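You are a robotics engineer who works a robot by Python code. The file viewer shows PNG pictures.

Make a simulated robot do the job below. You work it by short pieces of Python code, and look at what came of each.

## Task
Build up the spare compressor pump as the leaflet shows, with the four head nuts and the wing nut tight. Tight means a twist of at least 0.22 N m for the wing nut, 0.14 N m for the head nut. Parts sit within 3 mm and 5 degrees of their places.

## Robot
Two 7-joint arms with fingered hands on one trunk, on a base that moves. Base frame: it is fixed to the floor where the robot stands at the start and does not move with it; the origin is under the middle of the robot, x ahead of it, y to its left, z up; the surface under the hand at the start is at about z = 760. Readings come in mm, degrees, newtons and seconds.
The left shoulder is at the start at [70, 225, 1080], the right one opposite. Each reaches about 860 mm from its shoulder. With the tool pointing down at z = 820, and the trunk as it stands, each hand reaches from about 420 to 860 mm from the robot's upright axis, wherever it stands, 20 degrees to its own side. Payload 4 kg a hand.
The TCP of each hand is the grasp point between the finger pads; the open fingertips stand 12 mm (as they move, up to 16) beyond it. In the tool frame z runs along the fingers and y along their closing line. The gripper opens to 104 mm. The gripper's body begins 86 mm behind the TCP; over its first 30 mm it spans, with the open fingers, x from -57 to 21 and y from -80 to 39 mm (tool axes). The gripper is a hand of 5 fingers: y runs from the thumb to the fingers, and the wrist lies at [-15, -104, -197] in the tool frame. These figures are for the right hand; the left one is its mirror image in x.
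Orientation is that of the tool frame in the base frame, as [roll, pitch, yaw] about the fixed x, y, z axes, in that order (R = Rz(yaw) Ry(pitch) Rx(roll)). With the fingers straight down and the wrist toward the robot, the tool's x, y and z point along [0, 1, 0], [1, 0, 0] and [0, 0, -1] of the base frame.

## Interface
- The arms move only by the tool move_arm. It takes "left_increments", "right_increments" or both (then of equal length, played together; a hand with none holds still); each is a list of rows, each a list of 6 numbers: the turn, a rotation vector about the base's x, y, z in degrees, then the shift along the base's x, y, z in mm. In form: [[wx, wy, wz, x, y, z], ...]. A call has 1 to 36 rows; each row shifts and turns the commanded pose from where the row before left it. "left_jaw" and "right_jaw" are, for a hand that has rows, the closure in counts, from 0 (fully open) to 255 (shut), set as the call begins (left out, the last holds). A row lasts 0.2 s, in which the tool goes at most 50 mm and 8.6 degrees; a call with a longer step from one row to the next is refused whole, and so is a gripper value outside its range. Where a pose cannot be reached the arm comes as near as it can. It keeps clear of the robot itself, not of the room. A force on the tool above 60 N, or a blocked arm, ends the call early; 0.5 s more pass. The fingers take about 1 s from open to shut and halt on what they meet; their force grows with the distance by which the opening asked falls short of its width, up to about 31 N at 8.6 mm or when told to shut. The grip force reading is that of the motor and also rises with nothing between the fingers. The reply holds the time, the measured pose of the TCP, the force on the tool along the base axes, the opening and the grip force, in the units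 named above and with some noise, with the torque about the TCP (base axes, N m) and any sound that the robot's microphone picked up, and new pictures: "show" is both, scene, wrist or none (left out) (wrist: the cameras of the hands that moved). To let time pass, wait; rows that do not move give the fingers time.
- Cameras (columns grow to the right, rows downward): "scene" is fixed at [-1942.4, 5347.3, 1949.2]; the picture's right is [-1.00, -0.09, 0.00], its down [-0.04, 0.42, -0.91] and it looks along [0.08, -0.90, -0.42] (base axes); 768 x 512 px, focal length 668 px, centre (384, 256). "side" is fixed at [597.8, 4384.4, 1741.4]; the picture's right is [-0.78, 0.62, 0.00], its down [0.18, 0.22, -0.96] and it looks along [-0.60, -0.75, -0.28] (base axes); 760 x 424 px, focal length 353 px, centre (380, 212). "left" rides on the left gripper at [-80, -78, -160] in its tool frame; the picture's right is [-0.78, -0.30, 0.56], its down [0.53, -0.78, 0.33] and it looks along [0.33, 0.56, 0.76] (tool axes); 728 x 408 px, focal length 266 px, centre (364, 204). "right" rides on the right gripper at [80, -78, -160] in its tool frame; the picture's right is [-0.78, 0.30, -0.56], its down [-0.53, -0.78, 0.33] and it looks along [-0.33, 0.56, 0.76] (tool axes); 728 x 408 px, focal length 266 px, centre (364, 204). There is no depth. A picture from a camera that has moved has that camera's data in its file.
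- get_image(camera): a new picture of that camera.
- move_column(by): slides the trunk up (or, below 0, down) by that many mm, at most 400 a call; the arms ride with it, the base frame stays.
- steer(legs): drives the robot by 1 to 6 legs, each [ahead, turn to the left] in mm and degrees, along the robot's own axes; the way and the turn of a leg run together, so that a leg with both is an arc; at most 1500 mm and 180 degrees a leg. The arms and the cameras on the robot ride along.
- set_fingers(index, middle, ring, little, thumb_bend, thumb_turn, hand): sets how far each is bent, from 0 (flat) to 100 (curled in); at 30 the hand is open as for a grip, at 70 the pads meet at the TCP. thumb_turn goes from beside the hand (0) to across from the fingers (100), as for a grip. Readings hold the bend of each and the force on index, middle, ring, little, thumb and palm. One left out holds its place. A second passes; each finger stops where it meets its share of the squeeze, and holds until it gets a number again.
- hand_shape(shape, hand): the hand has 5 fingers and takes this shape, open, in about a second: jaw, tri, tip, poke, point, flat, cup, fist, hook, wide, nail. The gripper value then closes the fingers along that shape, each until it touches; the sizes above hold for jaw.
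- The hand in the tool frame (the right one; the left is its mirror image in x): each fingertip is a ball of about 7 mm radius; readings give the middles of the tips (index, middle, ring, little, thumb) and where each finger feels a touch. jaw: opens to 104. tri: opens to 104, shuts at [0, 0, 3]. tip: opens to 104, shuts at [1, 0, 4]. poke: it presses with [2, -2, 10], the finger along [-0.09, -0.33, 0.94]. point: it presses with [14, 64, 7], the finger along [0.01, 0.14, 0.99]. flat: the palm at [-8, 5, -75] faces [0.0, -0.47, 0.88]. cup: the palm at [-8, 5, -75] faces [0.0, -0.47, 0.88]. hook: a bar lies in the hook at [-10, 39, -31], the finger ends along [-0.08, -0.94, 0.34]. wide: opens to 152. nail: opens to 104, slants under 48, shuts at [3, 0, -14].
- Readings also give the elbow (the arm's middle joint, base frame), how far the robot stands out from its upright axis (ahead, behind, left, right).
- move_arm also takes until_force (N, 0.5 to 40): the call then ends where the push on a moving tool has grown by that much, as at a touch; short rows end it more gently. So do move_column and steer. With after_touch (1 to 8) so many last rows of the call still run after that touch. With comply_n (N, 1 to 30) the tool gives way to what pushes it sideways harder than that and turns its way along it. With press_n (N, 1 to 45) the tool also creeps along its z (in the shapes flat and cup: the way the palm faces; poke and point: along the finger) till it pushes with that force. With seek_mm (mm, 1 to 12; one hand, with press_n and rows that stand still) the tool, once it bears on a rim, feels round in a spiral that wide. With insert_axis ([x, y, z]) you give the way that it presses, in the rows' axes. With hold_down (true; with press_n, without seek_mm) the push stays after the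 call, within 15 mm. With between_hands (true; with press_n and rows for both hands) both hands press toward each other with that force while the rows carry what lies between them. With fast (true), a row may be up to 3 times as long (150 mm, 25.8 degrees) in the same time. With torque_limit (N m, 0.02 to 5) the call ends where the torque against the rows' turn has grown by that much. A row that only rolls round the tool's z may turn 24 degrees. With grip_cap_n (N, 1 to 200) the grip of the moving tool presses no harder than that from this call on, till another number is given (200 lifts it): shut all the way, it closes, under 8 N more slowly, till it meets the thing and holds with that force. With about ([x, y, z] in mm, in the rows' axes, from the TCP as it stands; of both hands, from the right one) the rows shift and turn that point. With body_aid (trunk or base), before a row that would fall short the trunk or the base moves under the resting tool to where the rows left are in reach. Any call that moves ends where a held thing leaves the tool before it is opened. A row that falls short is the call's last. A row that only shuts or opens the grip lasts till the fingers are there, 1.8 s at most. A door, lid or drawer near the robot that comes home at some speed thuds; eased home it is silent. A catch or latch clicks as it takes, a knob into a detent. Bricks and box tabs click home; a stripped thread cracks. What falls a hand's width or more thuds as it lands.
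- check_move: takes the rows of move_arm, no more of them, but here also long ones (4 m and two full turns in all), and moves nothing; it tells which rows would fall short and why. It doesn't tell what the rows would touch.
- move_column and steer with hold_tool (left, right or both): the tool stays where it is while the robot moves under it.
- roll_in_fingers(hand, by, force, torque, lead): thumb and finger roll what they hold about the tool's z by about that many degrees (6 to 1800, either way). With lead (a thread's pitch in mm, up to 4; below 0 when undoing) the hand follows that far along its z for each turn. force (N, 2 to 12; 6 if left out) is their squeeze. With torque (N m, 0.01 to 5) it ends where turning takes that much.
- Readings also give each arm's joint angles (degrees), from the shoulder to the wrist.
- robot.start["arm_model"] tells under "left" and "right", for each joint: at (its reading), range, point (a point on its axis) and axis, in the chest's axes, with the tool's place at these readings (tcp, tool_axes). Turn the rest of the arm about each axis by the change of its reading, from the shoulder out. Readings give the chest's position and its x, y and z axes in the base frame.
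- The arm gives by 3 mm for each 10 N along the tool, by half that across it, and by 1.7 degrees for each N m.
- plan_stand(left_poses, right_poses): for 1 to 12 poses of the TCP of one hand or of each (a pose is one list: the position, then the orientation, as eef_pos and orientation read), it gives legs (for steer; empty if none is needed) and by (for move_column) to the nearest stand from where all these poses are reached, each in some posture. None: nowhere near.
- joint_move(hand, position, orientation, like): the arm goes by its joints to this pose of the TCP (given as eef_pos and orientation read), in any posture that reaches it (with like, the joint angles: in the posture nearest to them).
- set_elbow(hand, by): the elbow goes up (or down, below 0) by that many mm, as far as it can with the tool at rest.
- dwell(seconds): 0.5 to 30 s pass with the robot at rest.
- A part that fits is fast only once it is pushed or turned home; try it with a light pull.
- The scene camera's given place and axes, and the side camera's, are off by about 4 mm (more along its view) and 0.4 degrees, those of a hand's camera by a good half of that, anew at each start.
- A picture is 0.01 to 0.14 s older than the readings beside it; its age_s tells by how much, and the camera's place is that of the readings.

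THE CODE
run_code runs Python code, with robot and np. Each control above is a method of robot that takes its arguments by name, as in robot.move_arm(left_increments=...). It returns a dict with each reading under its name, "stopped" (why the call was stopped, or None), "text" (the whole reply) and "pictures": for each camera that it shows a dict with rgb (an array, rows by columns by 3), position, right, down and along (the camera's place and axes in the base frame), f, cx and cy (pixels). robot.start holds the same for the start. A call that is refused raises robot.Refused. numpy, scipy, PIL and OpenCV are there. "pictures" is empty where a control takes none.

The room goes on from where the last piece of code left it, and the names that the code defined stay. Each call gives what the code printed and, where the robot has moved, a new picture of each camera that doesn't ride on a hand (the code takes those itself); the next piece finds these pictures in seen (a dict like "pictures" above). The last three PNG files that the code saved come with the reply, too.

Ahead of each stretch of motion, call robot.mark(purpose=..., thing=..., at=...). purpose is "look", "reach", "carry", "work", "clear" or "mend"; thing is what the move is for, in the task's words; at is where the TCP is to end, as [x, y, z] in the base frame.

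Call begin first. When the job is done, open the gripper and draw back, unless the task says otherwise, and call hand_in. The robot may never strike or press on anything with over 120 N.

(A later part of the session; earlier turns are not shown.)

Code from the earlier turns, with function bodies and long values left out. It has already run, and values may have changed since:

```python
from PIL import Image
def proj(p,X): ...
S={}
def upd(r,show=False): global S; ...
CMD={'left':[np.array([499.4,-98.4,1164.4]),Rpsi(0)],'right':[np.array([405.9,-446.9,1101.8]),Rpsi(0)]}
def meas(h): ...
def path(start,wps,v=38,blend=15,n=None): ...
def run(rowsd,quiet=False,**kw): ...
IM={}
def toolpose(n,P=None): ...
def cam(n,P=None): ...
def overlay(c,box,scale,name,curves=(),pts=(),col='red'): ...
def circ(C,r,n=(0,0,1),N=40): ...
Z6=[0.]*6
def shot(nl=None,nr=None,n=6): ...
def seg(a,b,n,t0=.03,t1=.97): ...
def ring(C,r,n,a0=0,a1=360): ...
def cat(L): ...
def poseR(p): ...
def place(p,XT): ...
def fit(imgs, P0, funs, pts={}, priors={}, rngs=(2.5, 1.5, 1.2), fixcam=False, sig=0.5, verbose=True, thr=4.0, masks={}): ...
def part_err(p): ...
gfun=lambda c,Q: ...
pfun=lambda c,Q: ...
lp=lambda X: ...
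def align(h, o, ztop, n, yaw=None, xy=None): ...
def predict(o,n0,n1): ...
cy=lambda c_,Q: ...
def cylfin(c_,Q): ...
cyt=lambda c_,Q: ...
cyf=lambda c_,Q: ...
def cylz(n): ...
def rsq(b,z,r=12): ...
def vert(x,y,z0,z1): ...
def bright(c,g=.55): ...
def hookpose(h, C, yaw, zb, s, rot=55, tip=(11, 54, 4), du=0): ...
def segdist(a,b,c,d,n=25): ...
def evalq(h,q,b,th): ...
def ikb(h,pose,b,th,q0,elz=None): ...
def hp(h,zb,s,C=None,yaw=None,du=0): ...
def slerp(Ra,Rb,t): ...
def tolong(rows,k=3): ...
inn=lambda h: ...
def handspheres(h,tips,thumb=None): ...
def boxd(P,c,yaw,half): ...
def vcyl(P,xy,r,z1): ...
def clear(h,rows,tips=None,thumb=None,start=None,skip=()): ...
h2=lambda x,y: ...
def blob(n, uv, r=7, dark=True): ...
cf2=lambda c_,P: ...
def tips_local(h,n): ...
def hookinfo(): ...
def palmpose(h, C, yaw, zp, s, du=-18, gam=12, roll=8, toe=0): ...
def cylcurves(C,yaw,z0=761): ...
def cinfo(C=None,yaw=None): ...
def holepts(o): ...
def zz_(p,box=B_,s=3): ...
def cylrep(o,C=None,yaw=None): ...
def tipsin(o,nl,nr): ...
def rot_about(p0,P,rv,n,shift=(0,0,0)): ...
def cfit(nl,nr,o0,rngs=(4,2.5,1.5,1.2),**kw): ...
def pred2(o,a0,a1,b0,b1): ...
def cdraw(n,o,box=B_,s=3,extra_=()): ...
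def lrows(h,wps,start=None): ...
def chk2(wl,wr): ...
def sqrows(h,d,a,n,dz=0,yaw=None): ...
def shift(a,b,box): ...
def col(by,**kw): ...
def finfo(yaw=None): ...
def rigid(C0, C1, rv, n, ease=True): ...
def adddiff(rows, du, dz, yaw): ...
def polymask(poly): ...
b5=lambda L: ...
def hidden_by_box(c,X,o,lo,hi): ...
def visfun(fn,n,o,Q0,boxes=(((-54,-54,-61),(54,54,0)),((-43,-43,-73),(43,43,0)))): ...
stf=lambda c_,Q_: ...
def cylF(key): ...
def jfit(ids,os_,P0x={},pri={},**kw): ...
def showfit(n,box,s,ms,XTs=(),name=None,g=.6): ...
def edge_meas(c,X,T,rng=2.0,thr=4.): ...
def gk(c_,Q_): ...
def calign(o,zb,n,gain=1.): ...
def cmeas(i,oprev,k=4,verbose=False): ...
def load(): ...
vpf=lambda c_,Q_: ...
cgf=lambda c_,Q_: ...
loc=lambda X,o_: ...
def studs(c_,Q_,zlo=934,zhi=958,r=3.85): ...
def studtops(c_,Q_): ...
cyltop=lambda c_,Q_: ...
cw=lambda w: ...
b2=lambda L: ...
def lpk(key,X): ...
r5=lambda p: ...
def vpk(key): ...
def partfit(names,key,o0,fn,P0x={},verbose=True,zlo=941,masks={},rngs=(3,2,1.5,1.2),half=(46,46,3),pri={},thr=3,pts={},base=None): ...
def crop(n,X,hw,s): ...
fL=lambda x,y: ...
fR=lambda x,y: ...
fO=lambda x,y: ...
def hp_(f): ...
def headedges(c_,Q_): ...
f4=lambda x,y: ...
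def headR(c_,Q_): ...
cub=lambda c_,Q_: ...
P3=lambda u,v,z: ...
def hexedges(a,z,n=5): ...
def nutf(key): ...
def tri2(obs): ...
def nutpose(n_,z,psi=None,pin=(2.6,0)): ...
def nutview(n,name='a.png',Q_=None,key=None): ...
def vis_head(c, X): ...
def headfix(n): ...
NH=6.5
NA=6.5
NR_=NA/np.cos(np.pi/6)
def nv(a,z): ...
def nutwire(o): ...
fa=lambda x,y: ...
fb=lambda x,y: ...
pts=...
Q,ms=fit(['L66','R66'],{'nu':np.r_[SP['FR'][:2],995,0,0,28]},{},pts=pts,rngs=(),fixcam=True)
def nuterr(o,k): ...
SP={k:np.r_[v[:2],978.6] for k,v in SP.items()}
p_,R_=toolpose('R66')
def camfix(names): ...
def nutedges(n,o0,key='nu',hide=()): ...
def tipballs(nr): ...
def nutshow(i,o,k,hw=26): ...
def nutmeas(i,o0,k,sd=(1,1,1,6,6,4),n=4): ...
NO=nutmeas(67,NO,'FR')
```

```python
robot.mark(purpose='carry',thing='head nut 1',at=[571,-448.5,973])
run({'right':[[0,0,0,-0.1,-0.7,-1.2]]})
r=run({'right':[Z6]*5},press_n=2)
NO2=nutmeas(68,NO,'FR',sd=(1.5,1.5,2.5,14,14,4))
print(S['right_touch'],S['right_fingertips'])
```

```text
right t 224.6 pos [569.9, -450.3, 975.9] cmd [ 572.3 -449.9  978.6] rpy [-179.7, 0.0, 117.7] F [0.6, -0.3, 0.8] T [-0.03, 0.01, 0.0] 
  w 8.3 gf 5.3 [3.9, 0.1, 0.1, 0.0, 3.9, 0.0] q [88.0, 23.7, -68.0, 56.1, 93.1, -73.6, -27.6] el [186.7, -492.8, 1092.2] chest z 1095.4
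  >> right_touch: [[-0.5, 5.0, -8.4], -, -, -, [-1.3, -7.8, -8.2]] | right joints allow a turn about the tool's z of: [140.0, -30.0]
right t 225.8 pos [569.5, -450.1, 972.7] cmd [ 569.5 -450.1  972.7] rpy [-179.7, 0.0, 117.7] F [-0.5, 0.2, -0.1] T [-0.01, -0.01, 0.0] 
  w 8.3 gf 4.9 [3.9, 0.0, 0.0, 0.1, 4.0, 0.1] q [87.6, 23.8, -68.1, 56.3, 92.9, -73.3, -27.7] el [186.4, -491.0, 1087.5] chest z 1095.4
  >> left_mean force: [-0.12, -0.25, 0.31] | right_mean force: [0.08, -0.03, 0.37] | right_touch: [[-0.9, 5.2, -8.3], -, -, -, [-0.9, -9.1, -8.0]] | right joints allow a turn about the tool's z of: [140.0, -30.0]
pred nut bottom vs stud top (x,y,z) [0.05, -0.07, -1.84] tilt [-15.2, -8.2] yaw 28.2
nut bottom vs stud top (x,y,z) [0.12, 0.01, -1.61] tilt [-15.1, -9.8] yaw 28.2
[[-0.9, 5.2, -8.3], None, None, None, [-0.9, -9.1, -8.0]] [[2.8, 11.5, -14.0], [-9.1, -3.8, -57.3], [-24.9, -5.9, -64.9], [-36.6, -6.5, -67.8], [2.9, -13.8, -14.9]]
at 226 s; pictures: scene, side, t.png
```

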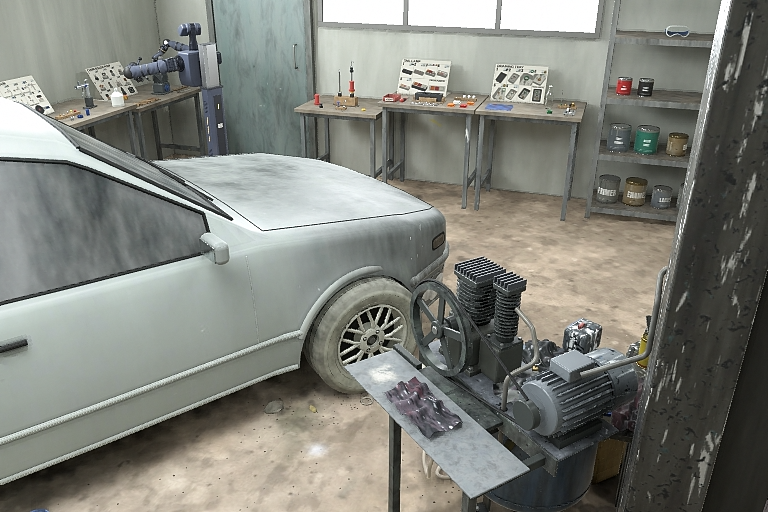

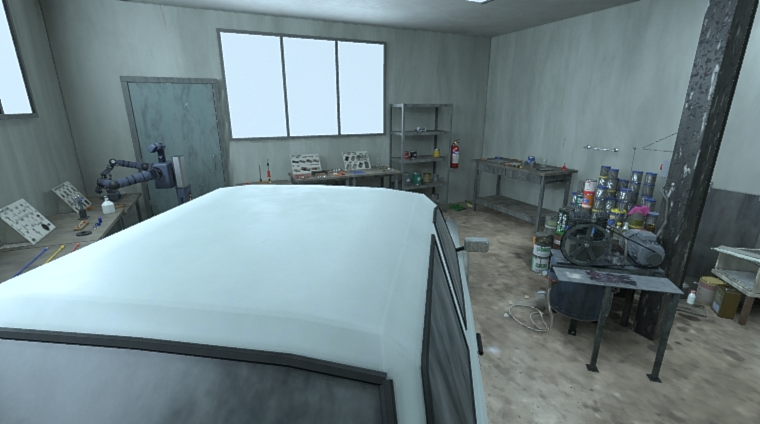

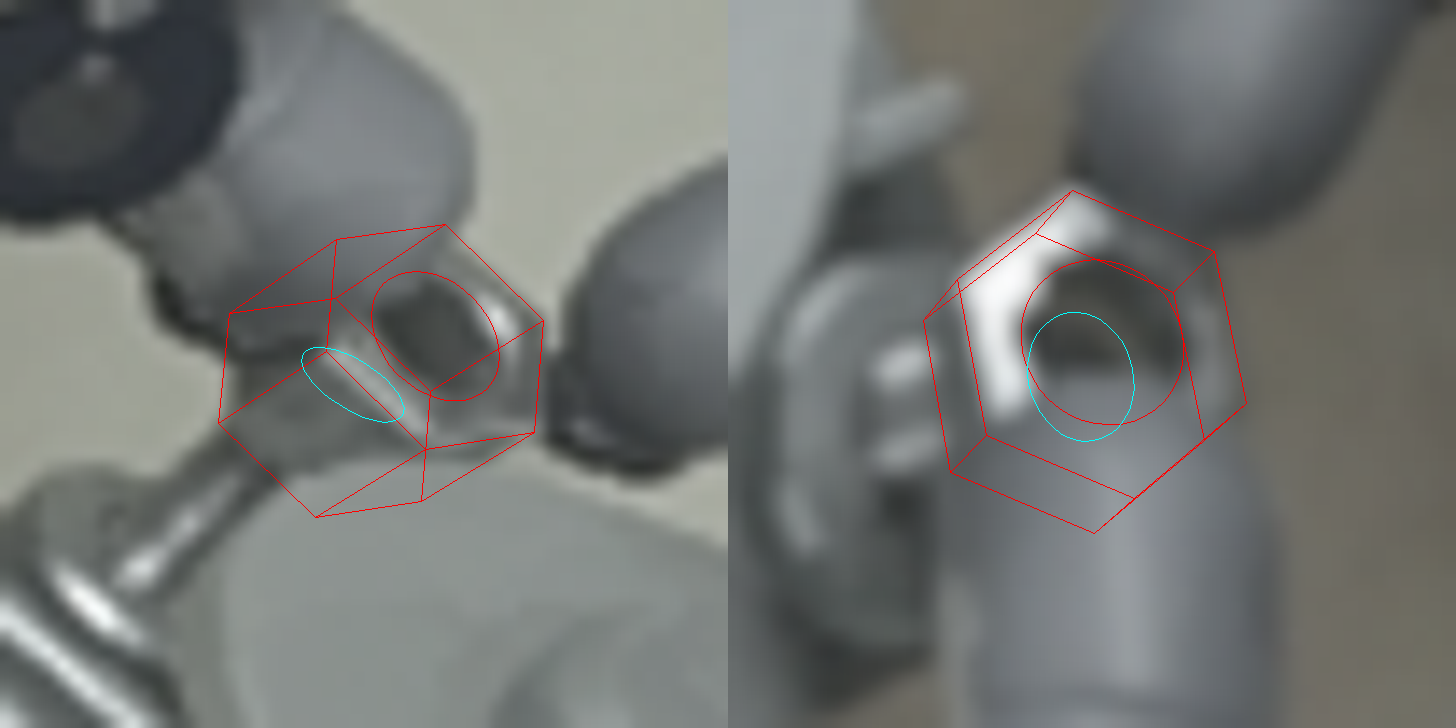

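```python
r=run({'right':[Z6]*6},press_n=2.5)
NO3=nutmeas(69,NO2,'FR',sd=(1.5,1.5,2.5,14,14,4))
print(S['right_touch'],S['right_fingertips'])
```

```text
right t 227.3 pos [571.4, -449.5, 967.9] cmd [ 571.4 -449.5  967.9] rpy [-179.7, 0.0, 117.7] F [2.3, -0.2, 2.0] T [-0.01, 0.01, -0.02] 
  w 8.7 gf 4.9 [5.8, 0.1, 0.0, 0.0, 3.7, 0.1] q [87.1, 23.9, -68.0, 56.6, 92.7, -72.9, -27.7] el [190.4, -493.2, 1085.7] chest z 1095.4
  >> left_mean force: [-0.04, 0.1, -0.15] | right_mean force: [0.3, -0.4, 0.78] | right_touch: [[-1.1, 4.5, -8.1], -, -, -, [-1.5, -8.1, -8.0]] | right joints allow a turn about the tool's z of: [140.0, -30.0]
pred nut bottom vs stud top (x,y,z) [0.45, 0.07, -5.65] tilt [-15.2, -9.9] yaw 28.4
nut bottom vs stud top (x,y,z) [-0.72, -0.3, -5.87] tilt [-9.1, 2.4] yaw 27.8
[[-1.1, 4.5, -8.1], None, None, None, [-1.5, -8.1, -8.0]] [[2.4, 10.2, -14.2], [-9.1, -3.8, -57.3], [-25.0, -4.5, -64.3], [-36.6, -6.5, -67.8], [2.4, -13.9, -14.9]]
at 227 s; pictures: scene, side, t.png
```

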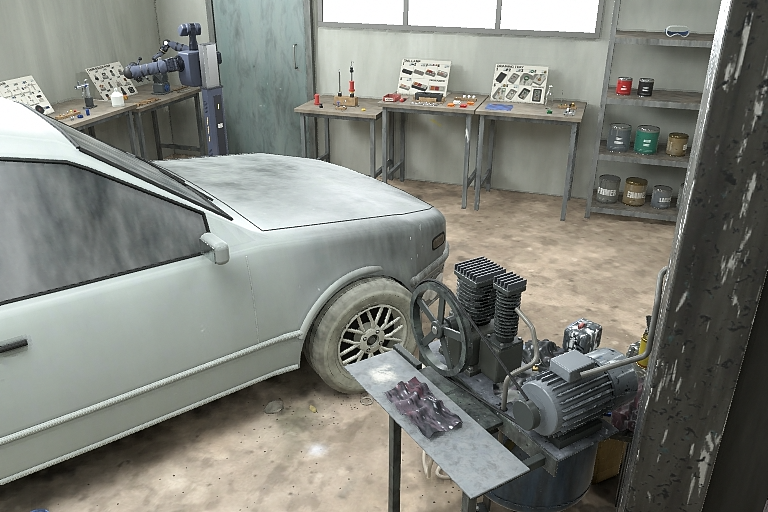

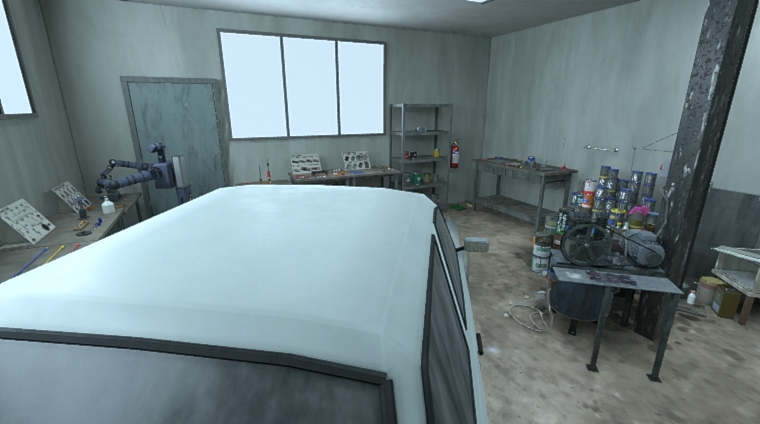

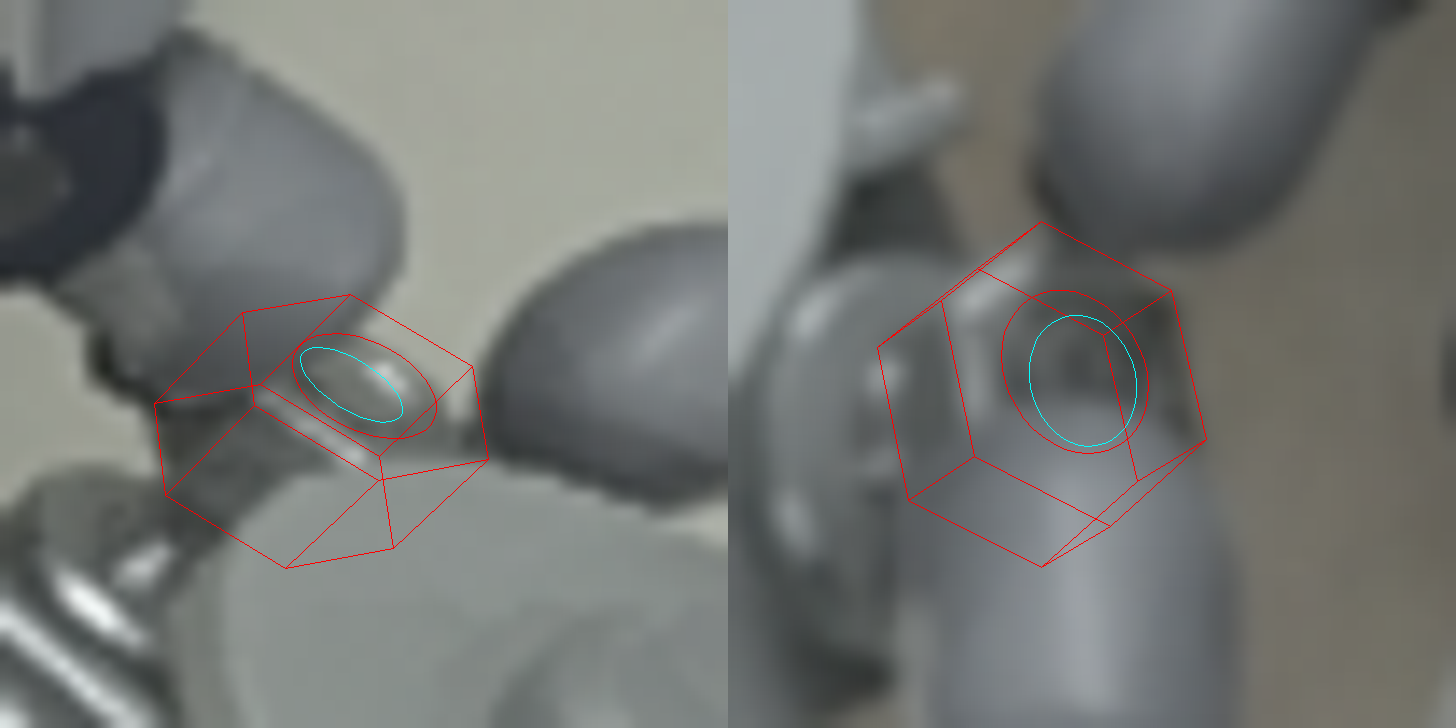

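```python
def look(i,k,hw=36,z=-4,name='t.png',g=.8,cur=None):
    W_=Image.new('RGB',(1456,728))
    for j,n in enumerate(('L%d'%i,'R%d'%i)):
        if n not in IM: continue
        c=cam(n);P=(SP[k] if isinstance(k,str) else np.array(k))+[0,0,z];u,v=proj(c,P).astype(int)
        overlay(bright(c,g),(u-hw,v-hw,u+hw,v+hw),728//(2*hw),name,cur or []);W_.paste(Image.open(name),(728*j,0))
    W_.save(name)
look(69,'FR')
r=robot.dwell(0.5) if False else None
print(S['text'])
```

```text
time: 227.3
left_eef_pos: [612.3, -262.4, 896.8]
left_orientation: [-168.1, 45.2, 66.1]
left_contact_force: [0.3, 0.8, 0.3]
left_mean force: [-0.04, 0.1, -0.15]
left_torque: [-0.02, 0.02, -0.01]
left_grip_width: 82.0
left_grip_force: 0.1
left_shape: tri
left_bend: [38.0, 37.0, 95.0, 96.0, 39.0, 99.0]
left_finger forces: [0.0, 0.1, 0.0, 0.0, 0.0, 0.0]
left_fingertips: [[-8.1, 48.7, 5.1], [7.5, 49.8, 3.2], [24.7, -7.2, -55.2], [36.1, -7.8, -62.2], [-0.3, -50.2, 3.4]]
left_joint angles: [76.4, 42.2, -79.7, 88.2, -93.6, 40.7, -121.3]
left_elbow: [521.3, 207.6, 1038.0]
right_eef_pos: [571.4, -449.5, 967.9]
right_orientation: [-179.7, 0.0, 117.7]
right_contact_force: [2.3, -0.2, 2.0]
right_mean force: [0.3, -0.4, 0.78]
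right_torque: [-0.01, 0.01, -0.02]
right_grip_width: 8.7
right_grip_force: 4.9
right_shape: nail
right_bend: [74.0, 100.0, 100.0, 100.0, 50.0, 100.0]
right_finger forces: [5.8, 0.1, 0.0, 0.0, 3.7, 0.1]
right_fingertips: [[2.4, 10.2, -14.2], [-9.1, -3.8, -57.3], [-25.0, -4.5, -64.3], [-36.6, -6.5, -67.8], [2.4, -13.9, -14.9]]
right_touch: [[-1.1, 4.5, -8.1], -, -, -, [-1.5, -8.1, -8.0]]
right_joint angles: [87.1, 23.9, -68.0, 56.6, 92.7, -72.9, -27.7]
right_elbow: [190.4, -493.2, 1085.7]
right joints allow a turn about the tool's z of: [140.0, -30.0]
trunk travel left (down, up): [-590.0, 350.0]
robot x, y, heading: [26.8, -2.4, -30.0]
stands out: [756.0, 270.0, 505.0, 419.0]
chest position: [28.5, -7.5, 1095.4]
chest axes: [[0.8665, -0.4992, -0.0002], [0.4992, 0.8665, 0.0], [0.0002, -0.0001, 1.0]]
at 227 s; pictures: t.png
```

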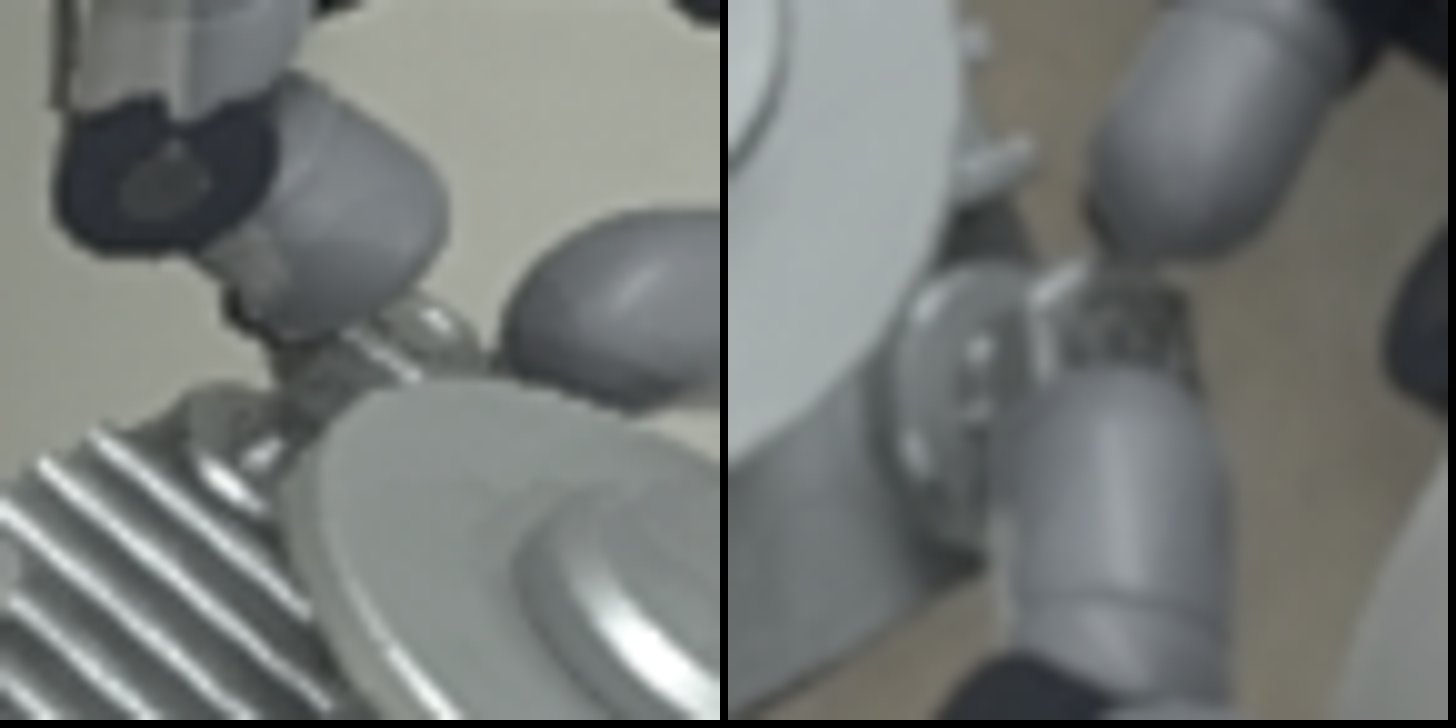

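```python
robot.mark(purpose='work',thing='head nut 1',at=[571,-449.5,962])
r=upd(robot.roll_in_fingers(hand='right',by=720,lead=1.25,torque=0.19,force=6));print(r['text'])
CMD['right']=meas('right')
shot('L70','R70',4);camfix(['L70','R70']);look(70,'FR')
```

```text
time: 265.3
left_eef_pos: [612.4, -262.6, 896.8]
left_orientation: [-168.1, 45.2, 66.1]
left_contact_force: [0.3, -1.0, -0.5]
left_torque: [0.07, 0.01, -0.03]
left_grip_width: 82.0
left_grip_force: 0.1
left_shape: tri
left_bend: [38.0, 37.0, 95.0, 96.0, 39.0, 99.0]
left_finger forces: [0.1, 0.1, 0.0, 0.0, 0.1, 0.1]
left_fingertips: [[-8.1, 48.7, 5.1], [7.5, 49.8, 3.2], [24.7, -7.2, -55.2], [36.1, -7.8, -62.2], [-0.3, -50.2, 3.4]]
left_joint angles: [76.4, 42.1, -79.7, 88.2, -93.6, 40.7, -121.2]
left_elbow: [521.3, 207.6, 1038.0]
right_eef_pos: [570.8, -450.1, 965.4]
right_orientation: [-179.7, 0.0, 117.7]
right_contact_force: [-0.3, 0.1, 0.3]
right_torque: [-0.02, -0.06, -0.01]
right_grip_width: 15.5
right_grip_force: 0.1
right_shape: nail
right_bend: [73.0, 95.0, 96.0, 97.0, 50.0, 100.0]
right_finger forces: [0.0, 0.0, 0.0, 0.0, 0.1, 0.0]
right_fingertips: [[7.2, 15.0, -13.0], [-9.4, -3.2, -50.5], [-25.3, -6.6, -57.6], [-37.5, -6.5, -63.3], [-0.4, -15.5, -14.9]]
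right_joint angles: [86.8, 24.0, -68.0, 56.7, 92.6, -72.7, -27.8]
right_elbow: [184.4, -492.0, 1083.6]
trunk travel left (down, up): [-590.0, 350.0]
robot x, y, heading: [26.8, -2.4, -30.0]
stands out: [756.0, 270.0, 505.0, 420.0]
chest position: [28.6, -7.6, 1095.4]
chest axes: [[0.8666, -0.4991, -0.0003], [0.4991, 0.8666, 0.0], [0.0003, -0.0001, 1.0]]
fingers rolled: 725.0
strokes: 19
at 265 s; pictures: scene, side, t.png
```

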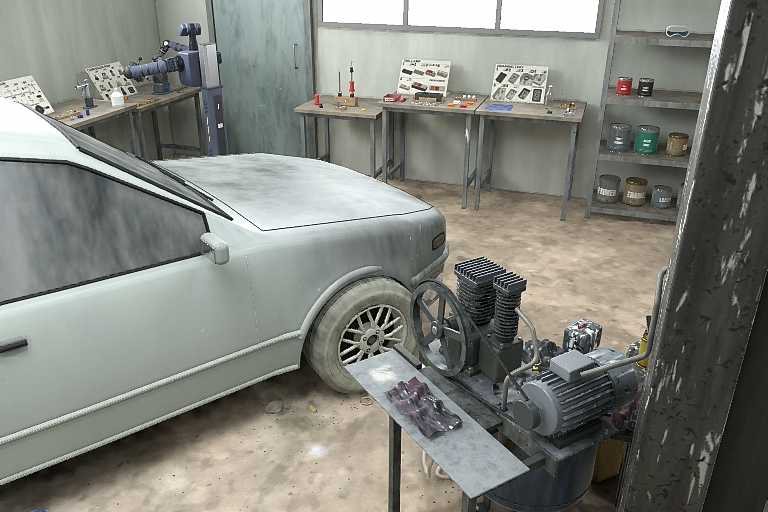

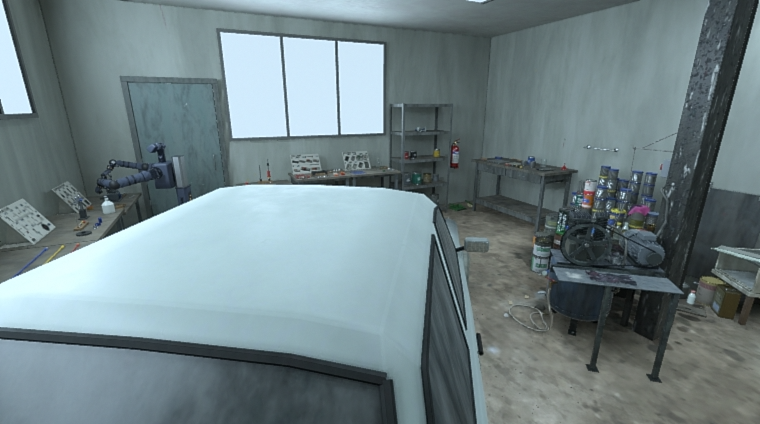

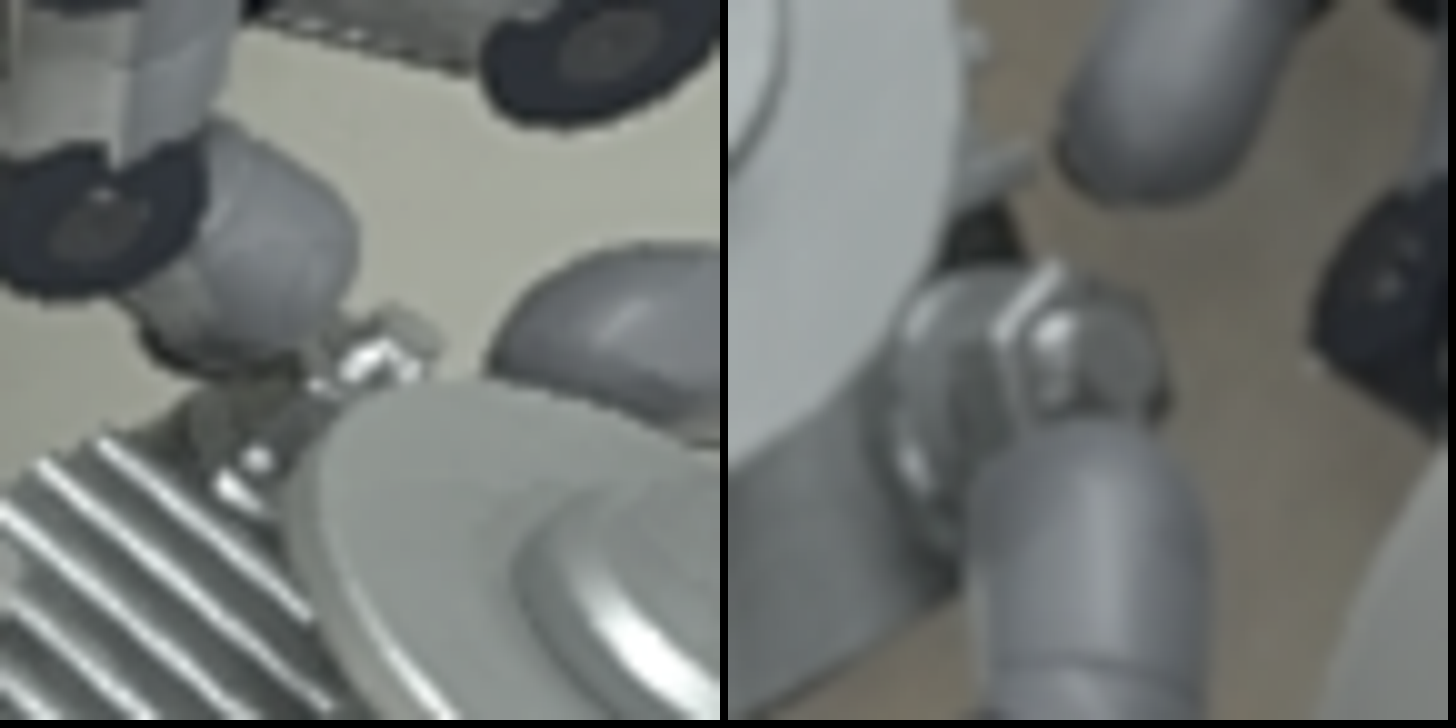

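```python
def nuton(i,k,z0,yaws=(0,15,30,45),names=None,show=True):
    names=names or [n for n in('L%d'%i,'R%d'%i) if n in IM];res=[]
    for y in yaws:
        o0=np.r_[SP[k][:2],z0,0,0,y]
        hb=tipballs('R%d'%i) if 'R%d'%i in IM else []
        Q,ms=fit(names,{'nu':o0},{n:[nutedges(n,o0,hide=hb)] for n in names},rngs=(3,2,1.5,1.2),thr=2.5,fixcam=True,priors={'nu':(o0,np.array([.2,.2,3,.5,.5,15]))},verbose=False)
        res.append(Q['nu'].copy());print(np.round(Q['nu'],1))
    return res
res=nuton(70,'FR',975.5)
look(70,'FR',hw=26,cur=nutwire(res[0]))
```

```text
[ 569.5 -450.1  974.7    0.    -0.2   -3.3]
[ 569.3 -450.1  974.7   -0.1   -0.1   -9.8]
[ 569.2 -449.8  974.9    0.1   -0.1   17.1]
[ 569.2 -449.9  974.4   -0.3   -0.2   32.3]
at 265 s; pictures: t.png
```

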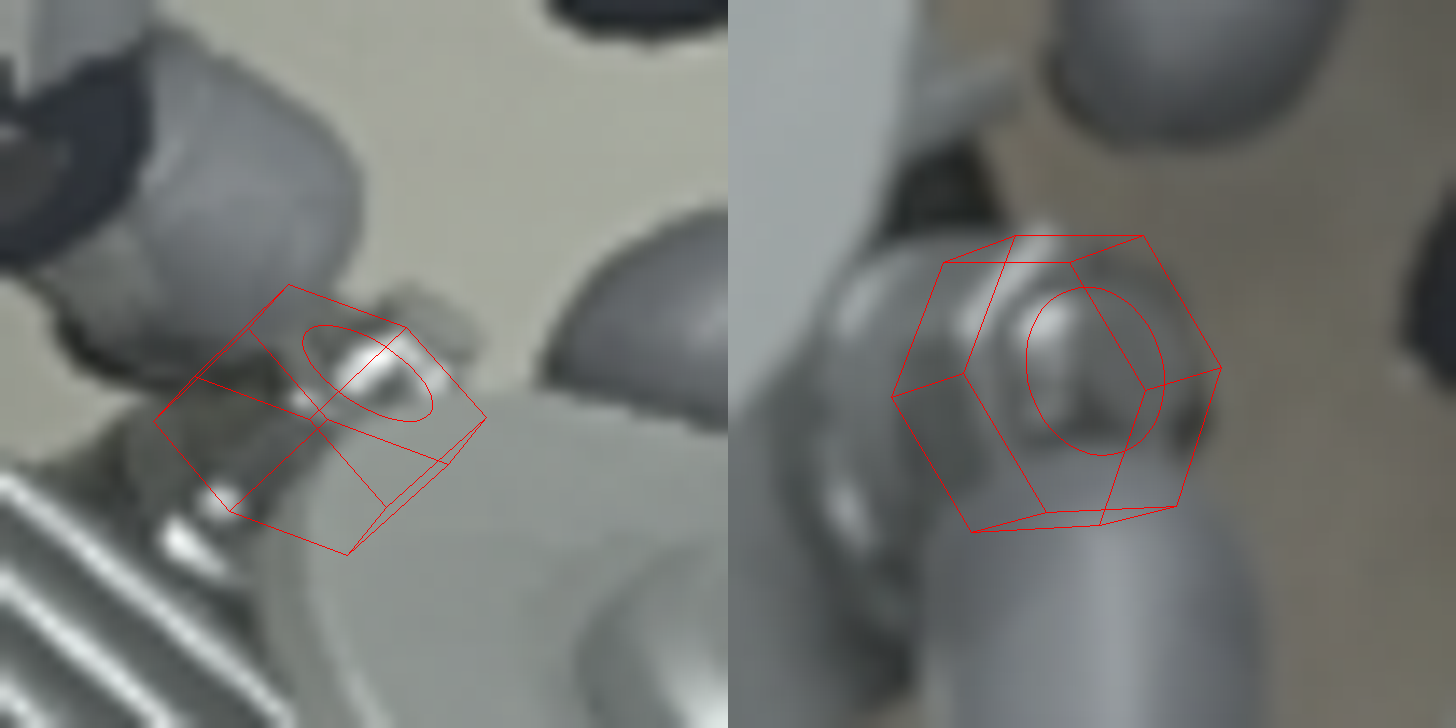

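```python
run({'right':[[0,0,0,0,0,-1.5]]},grip_cap_n=200)
r=upd(robot.roll_in_fingers(hand='right',by=1080,lead=1.25,torque=0.19,force=6));print('\n'.join(l for l in r['text'].split('\n') if not l.startswith('left')))
CMD['right']=meas('right')
shot('L71','R71',4);camfix(['L71','R71']);res=nuton(71,'FR',972.6);look(71,'FR')
```

```text
right t 265.9 pos [571.8, -449.5, 963.1] cmd [ 570.8 -450.1  963.9] rpy [-179.7, 0.0, 117.7] F [0.0, -0.5, 0.9] T [0.01, 0.01, 0.0] 
  w 18.2 gf 0.1 [0.0, 0.0, 0.0, 0.1, 0.0, 0.0] q [86.6, 24.0, -68.0, 56.7, 92.5, -72.6, -27.9] el [184.4, -492.0, 1083.6] chest z 1095.4
  >> right joints allow a turn about the tool's z of: [140.0, -30.0]
STOPPED: it turns too hard, or the strokes slip, at about 0.14 N m
time: 311.4
right_eef_pos: [572.1, -450.9, 957.8]
right_orientation: [-179.7, 0.0, 117.7]
right_contact_force: [0.0, -0.3, -0.1]
right_mean force: [0.64, -0.32, 0.44]
right_torque: [0.01, -0.01, 0.03]
right_grip_width: 22.9
right_grip_force: 0.1
right_shape: nail
right_bend: [72.0, 93.0, 95.0, 96.0, 50.0, 100.0]
right_finger forces: [0.0, 0.0, 0.0, 0.0, 0.0, 0.0]
right_fingertips: [[2.0, 19.1, -13.7], [-8.2, -4.4, -46.5], [-25.1, -6.7, -55.4], [-36.0, -7.7, -61.9], [1.7, -19.1, -14.8]]
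right_joint angles: [86.0, 24.0, -67.9, 56.6, 92.3, -72.2, -28.2]
right_elbow: [186.1, -491.2, 1081.4]
trunk travel left (down, up): [-590.0, 350.0]
robot x, y, heading: [26.8, -2.4, -30.0]
stands out: [757.0, 270.0, 505.0, 419.0]
chest position: [28.5, -7.5, 1095.4]
chest axes: [[0.8665, -0.4992, -0.0002], [0.4992, 0.8665, 0.0], [0.0002, -0.0001, 1.0]]
fingers rolled: 785.0
strokes: 19
stopped: it turns too hard, or the strokes slip, at about 0.14 N m
[ 569.5 -451.   971.5   -0.3    0.1   -1.1]
[ 569.2 -450.6  971.6   -0.5   -0.2   25.7]
[ 569.1 -451.   971.6   -0.5   -0.2   27.2]
[ 569.2 -450.9  971.5   -0.4   -0.1   26.6]
at 311 s; pictures: scene, side, t.png
```

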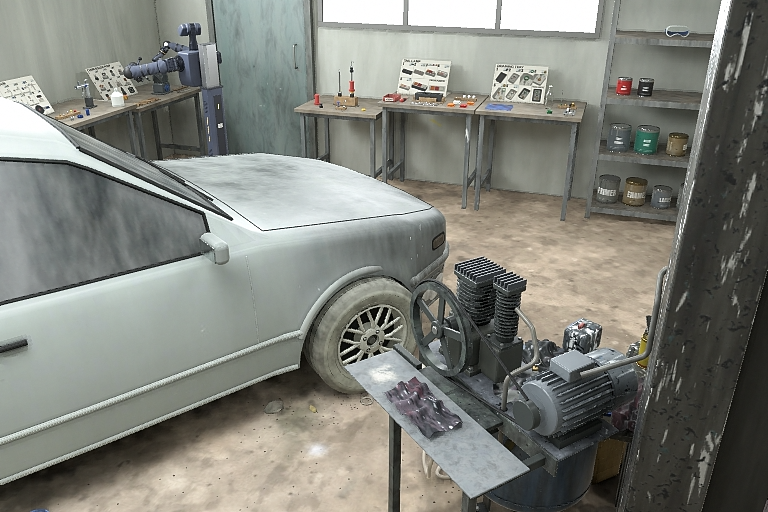

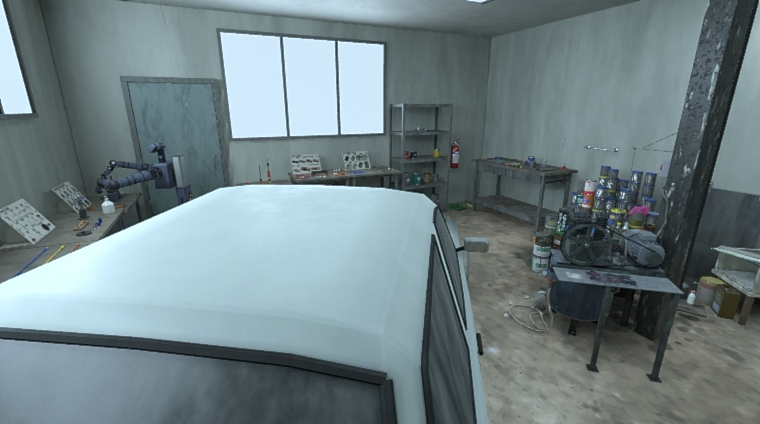

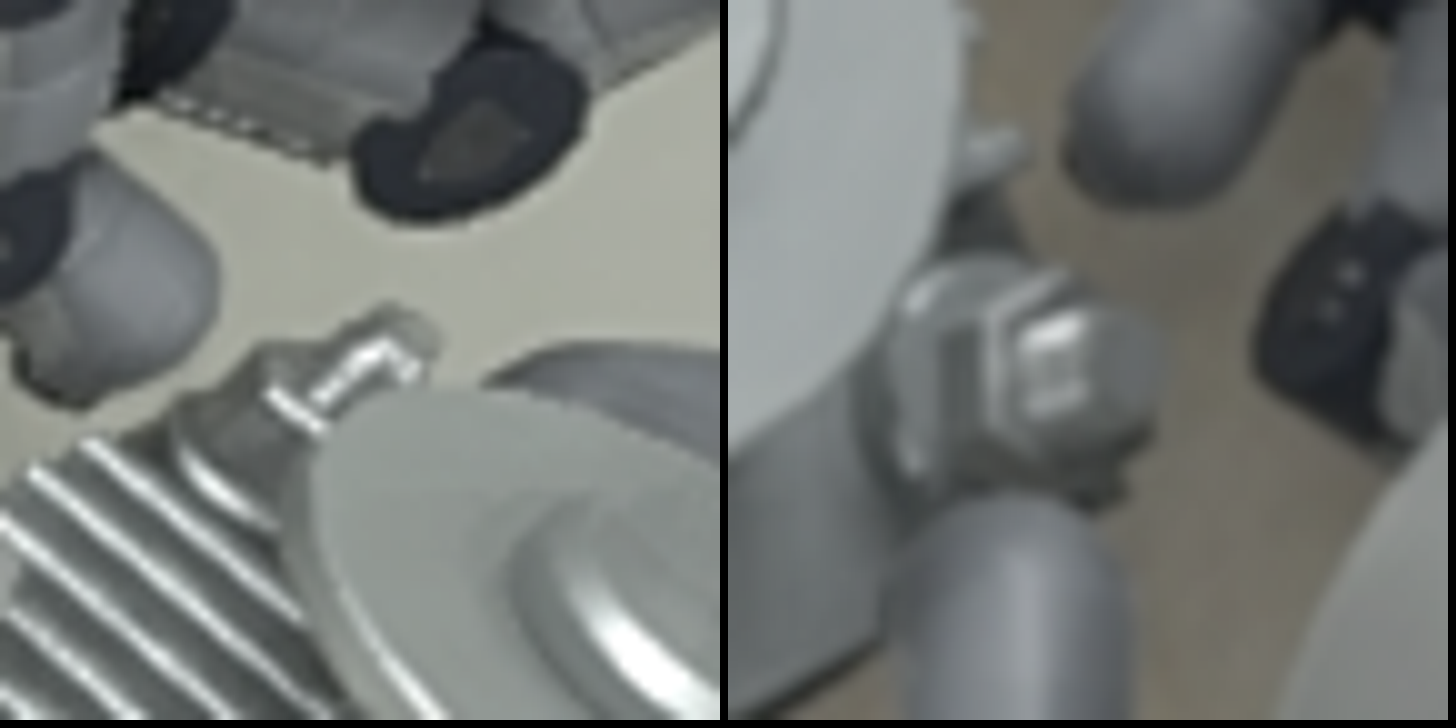

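```python
for n in('R69','R70','R71'):
    p,Rt=toolpose(n);print(n,np.round(p,1),np.round((np.r_[SP['FR'][:2],969.15]-p)@Rt,1),np.round(IM[n]['d'],2), IM[n].keys())
look(71,'FR',hw=26,cur=nutwire(np.r_[SP['FR'][:2],972.4,0,0,26.5]))
```

```text
R69 [ 571.7 -449.5  968.2] [ 0.5 -2.5 -1. ] [-0.2 -0.2  0.1 -0.2  0.1 -0. ] dict_keys(['h', 'rgb', 'pos', 'R', 'd', 'raw', 'cmd'])
R70 [ 571.3 -449.6  964.8] [ 0.5 -2.2 -4.4] [-0.   0.1 -0.2 -0.2  0.1  0. ] dict_keys(['h', 'rgb', 'pos', 'R', 'd', 'raw', 'cmd'])
R71 [ 571.8 -451.3  957.7] [  2.2  -1.9 -11.5] [-0.3 -1.3  0.1 -0.1  0.   0.1] dict_keys(['h', 'rgb', 'pos', 'R', 'd', 'raw', 'cmd'])
at 311 s; pictures: t.png
```

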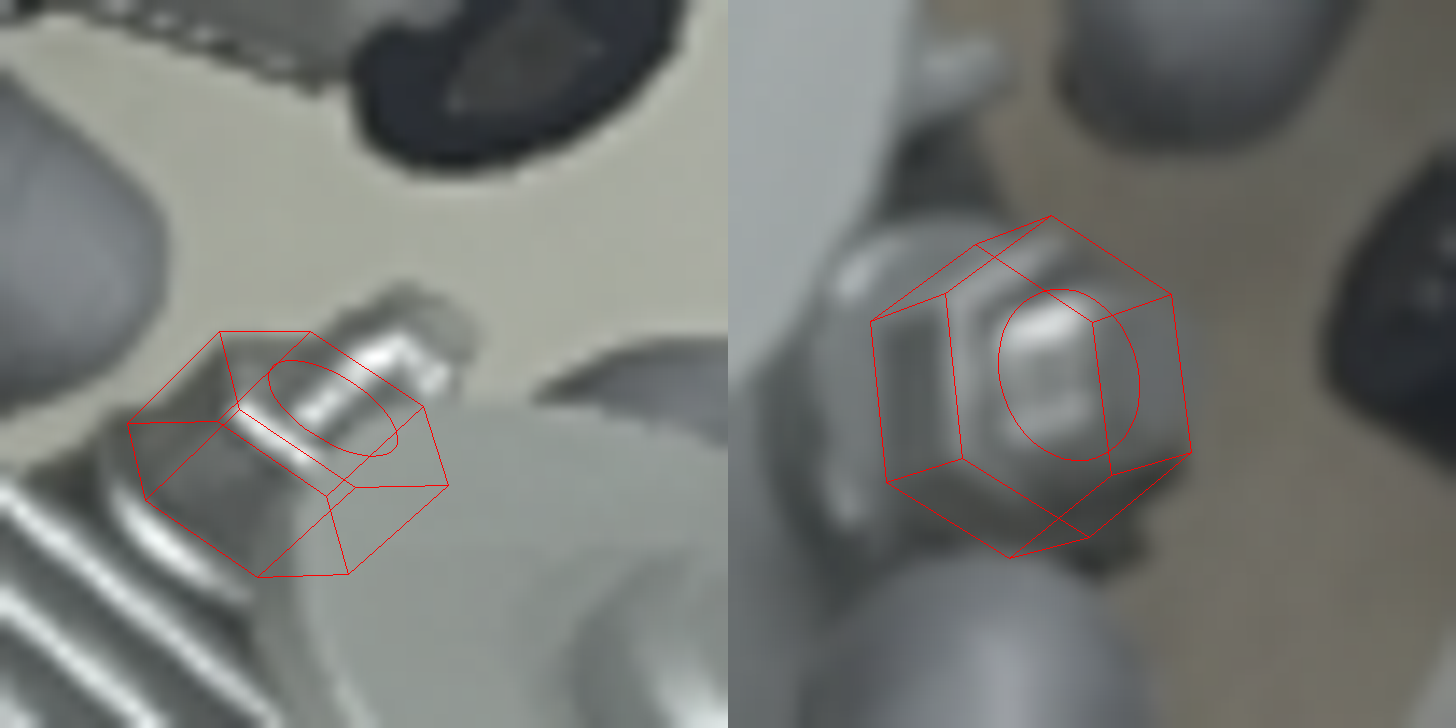

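```python
robot.mark(purpose='work',thing='head nut 1',at=[571.5,-450.5,961])
run({'right':[[0,0,0,0,0,3.0]]},quiet=True)
r=run({'right':[Z6]},right_jaw=255)
print(S['right_fingertips'])
shot('L72','R72',4);camfix(['L72','R72']);look(72,'FR')
p,Rt=toolpose('R72');print(np.round(p,1),np.round((np.r_[SP['FR'][:2],969.15]-p)@Rt,1))
```

```text
>> right joints allow a turn about the tool's z of: [140.0, -30.0]
right t 313.5 pos [572.2, -450.8, 961.3] cmd [ 572.1 -450.9  960.8] rpy [-179.8, -0.1, 117.7] F [0.5, -0.1, 1.9] T [0.0, 0.06, -0.01] 
  w 7.4 gf 9.5 [7.8, 0.0, 0.0, 0.0, 6.7, 0.0] q [86.4, 23.8, -67.8, 56.3, 92.3, -72.6, -28.2] el [186.9, -492.8, 1081.3] chest z 1095.4
  >> left_mean force: [-0.05, -0.24, 0.25] | right_mean force: [0.33, -0.2, 0.67] | right_touch: [[1.3, 5.0, -7.4], -, -, -, [-1.3, -9.4, -7.1]] | right joints allow a turn about the tool's z of: [140.0, -30.0]
[[2.2, 10.7, -12.6], [-9.2, -4.3, -50.7], [-25.4, -6.6, -58.9], [-36.7, -7.4, -64.4], [2.7, -13.6, -14.7]]
[ 572.1 -451.3  961.3] [ 2.4 -2.1 -7.8]
at 314 s; pictures: scene, side, t.png
```

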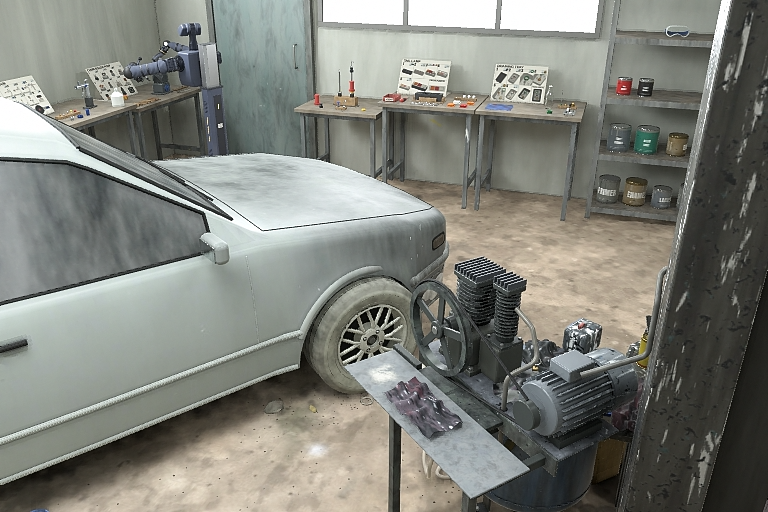

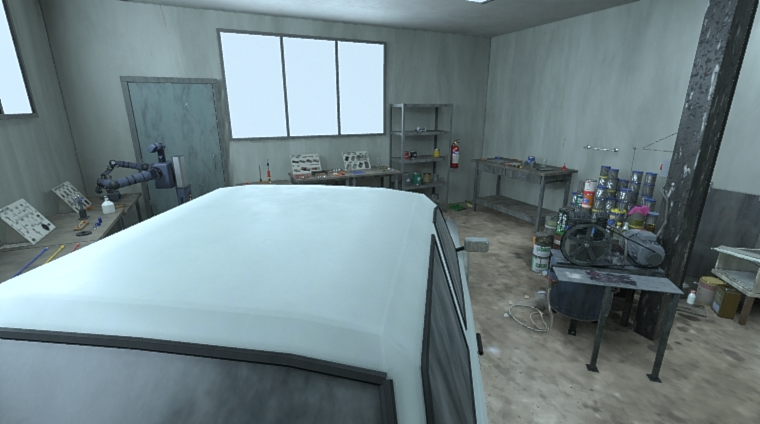

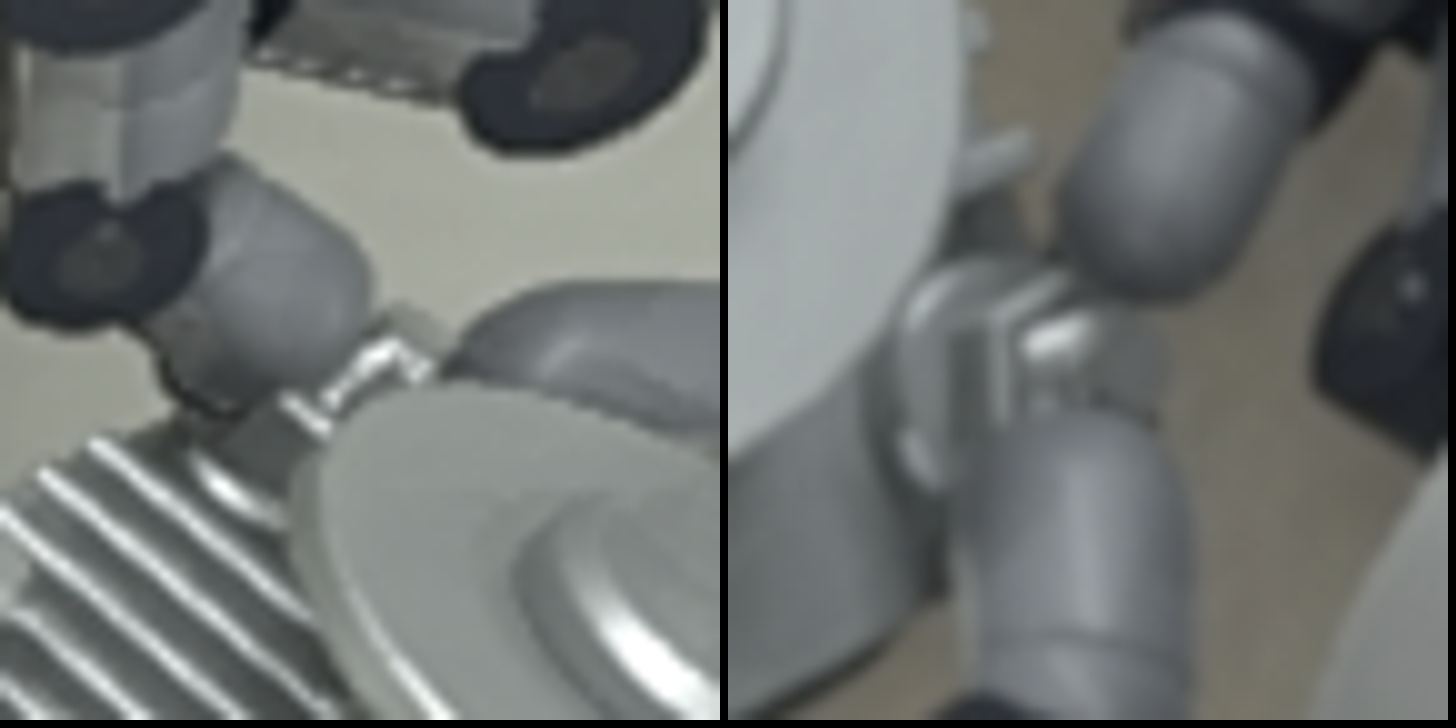

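```python
def rb(r=None):
    r=r or S
    print('t',r['time'],'pos',r['right_eef_pos'],'yaw',r['right_orientation'],'F',r['right_contact_force'],'T',r['right_torque'],'w',r['right_grip_width'],'gf',r['right_grip_force'],r['right_finger forces'],'\n   tips',r['right_fingertips'][0],r['right_fingertips'][4],'touch',r.get('right_touch'),r.get('sound'))
r=upd(robot.dwell(seconds=0.5));rb()
```

```text
t 314.0 pos [572.4, -450.9, 963.1] yaw [-179.8, -0.1, 117.6] F [1.1, -1.0, 1.8] T [-0.03, 0.01, -0.09] w 7.4 gf 13.3 [11.2, 0.1, 0.0, 0.0, 9.6, 0.0] 
   tips [4.4, 10.5, -13.4] [2.7, -13.6, -14.7] touch [[5.3, 4.6, -8.0], None, None, None, [-0.1, -8.2, -7.3]] None
at 314 s; pictures: scene, side
```

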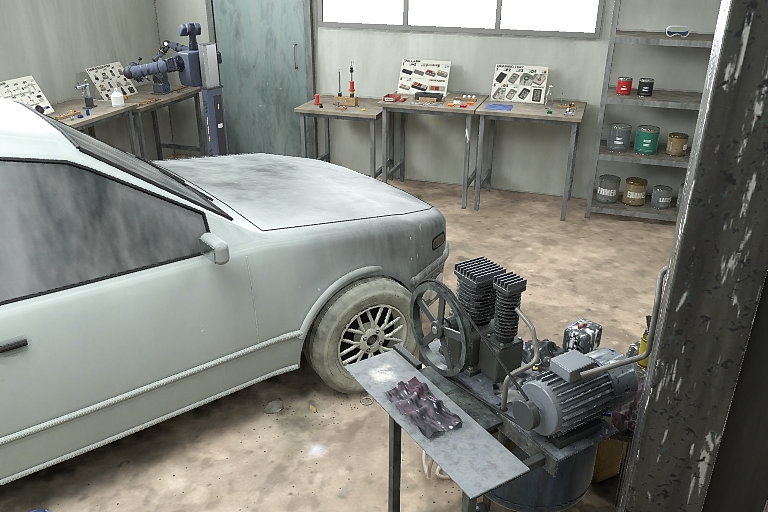

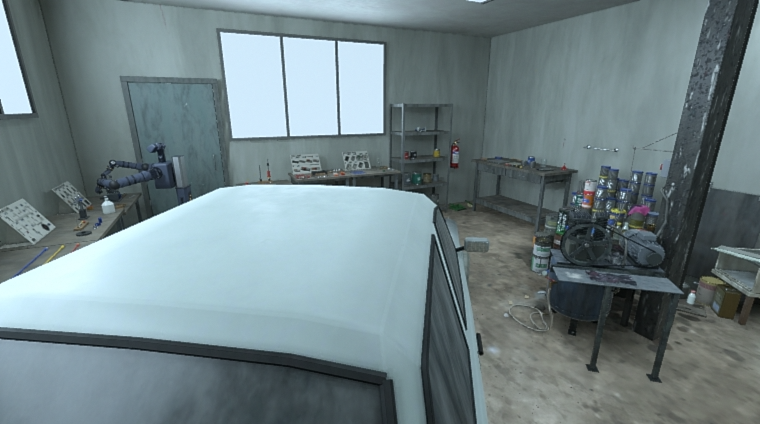

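```python
for i in range(3):
    r=upd(robot.dwell(seconds=0.5));rb()
```

```text
t 314.5 pos [571.3, -451.1, 961.8] yaw [-179.8, -0.1, 117.7] F [0.0, 0.6, 1.9] T [-0.04, 0.03, 0.02] w 7.2 gf 17.7 [16.0, 0.0, 0.1, 0.0, 15.6, 0.1] 
   tips [2.7, 9.8, -13.4] [1.8, -13.5, -14.8] touch [[0.2, 5.3, -7.7], None, None, None, [-1.1, -9.1, -7.1]] None
t 315.0 pos [571.4, -451.5, 961.8] yaw [-179.8, -0.1, 117.7] F [1.8, -0.7, 3.5] T [-0.01, 0.01, -0.08] w 7.2 gf 22.1 [17.6, 0.0, 0.1, 0.0, 16.0, 0.1] 
   tips [3.9, 9.9, -12.5] [2.5, -13.1, -14.4] touch [[3.2, 5.1, -7.9], None, None, None, [-0.4, -7.8, -6.1]] None
t 315.6 pos [571.3, -451.2, 961.8] yaw [-179.8, -0.1, 117.7] F [1.1, -0.5, 3.6] T [0.0, 0.01, 0.02] w 7.2 gf 26.3 [21.6, 0.0, 0.1, 0.0, 20.2, 0.0] 
   tips [3.9, 9.9, -12.5] [2.4, -13.5, -15.2] touch [[-0.3, 5.3, -8.1], None, None, None, [-0.8, -7.4, -7.5]] None
at 316 s; pictures: scene, side
```

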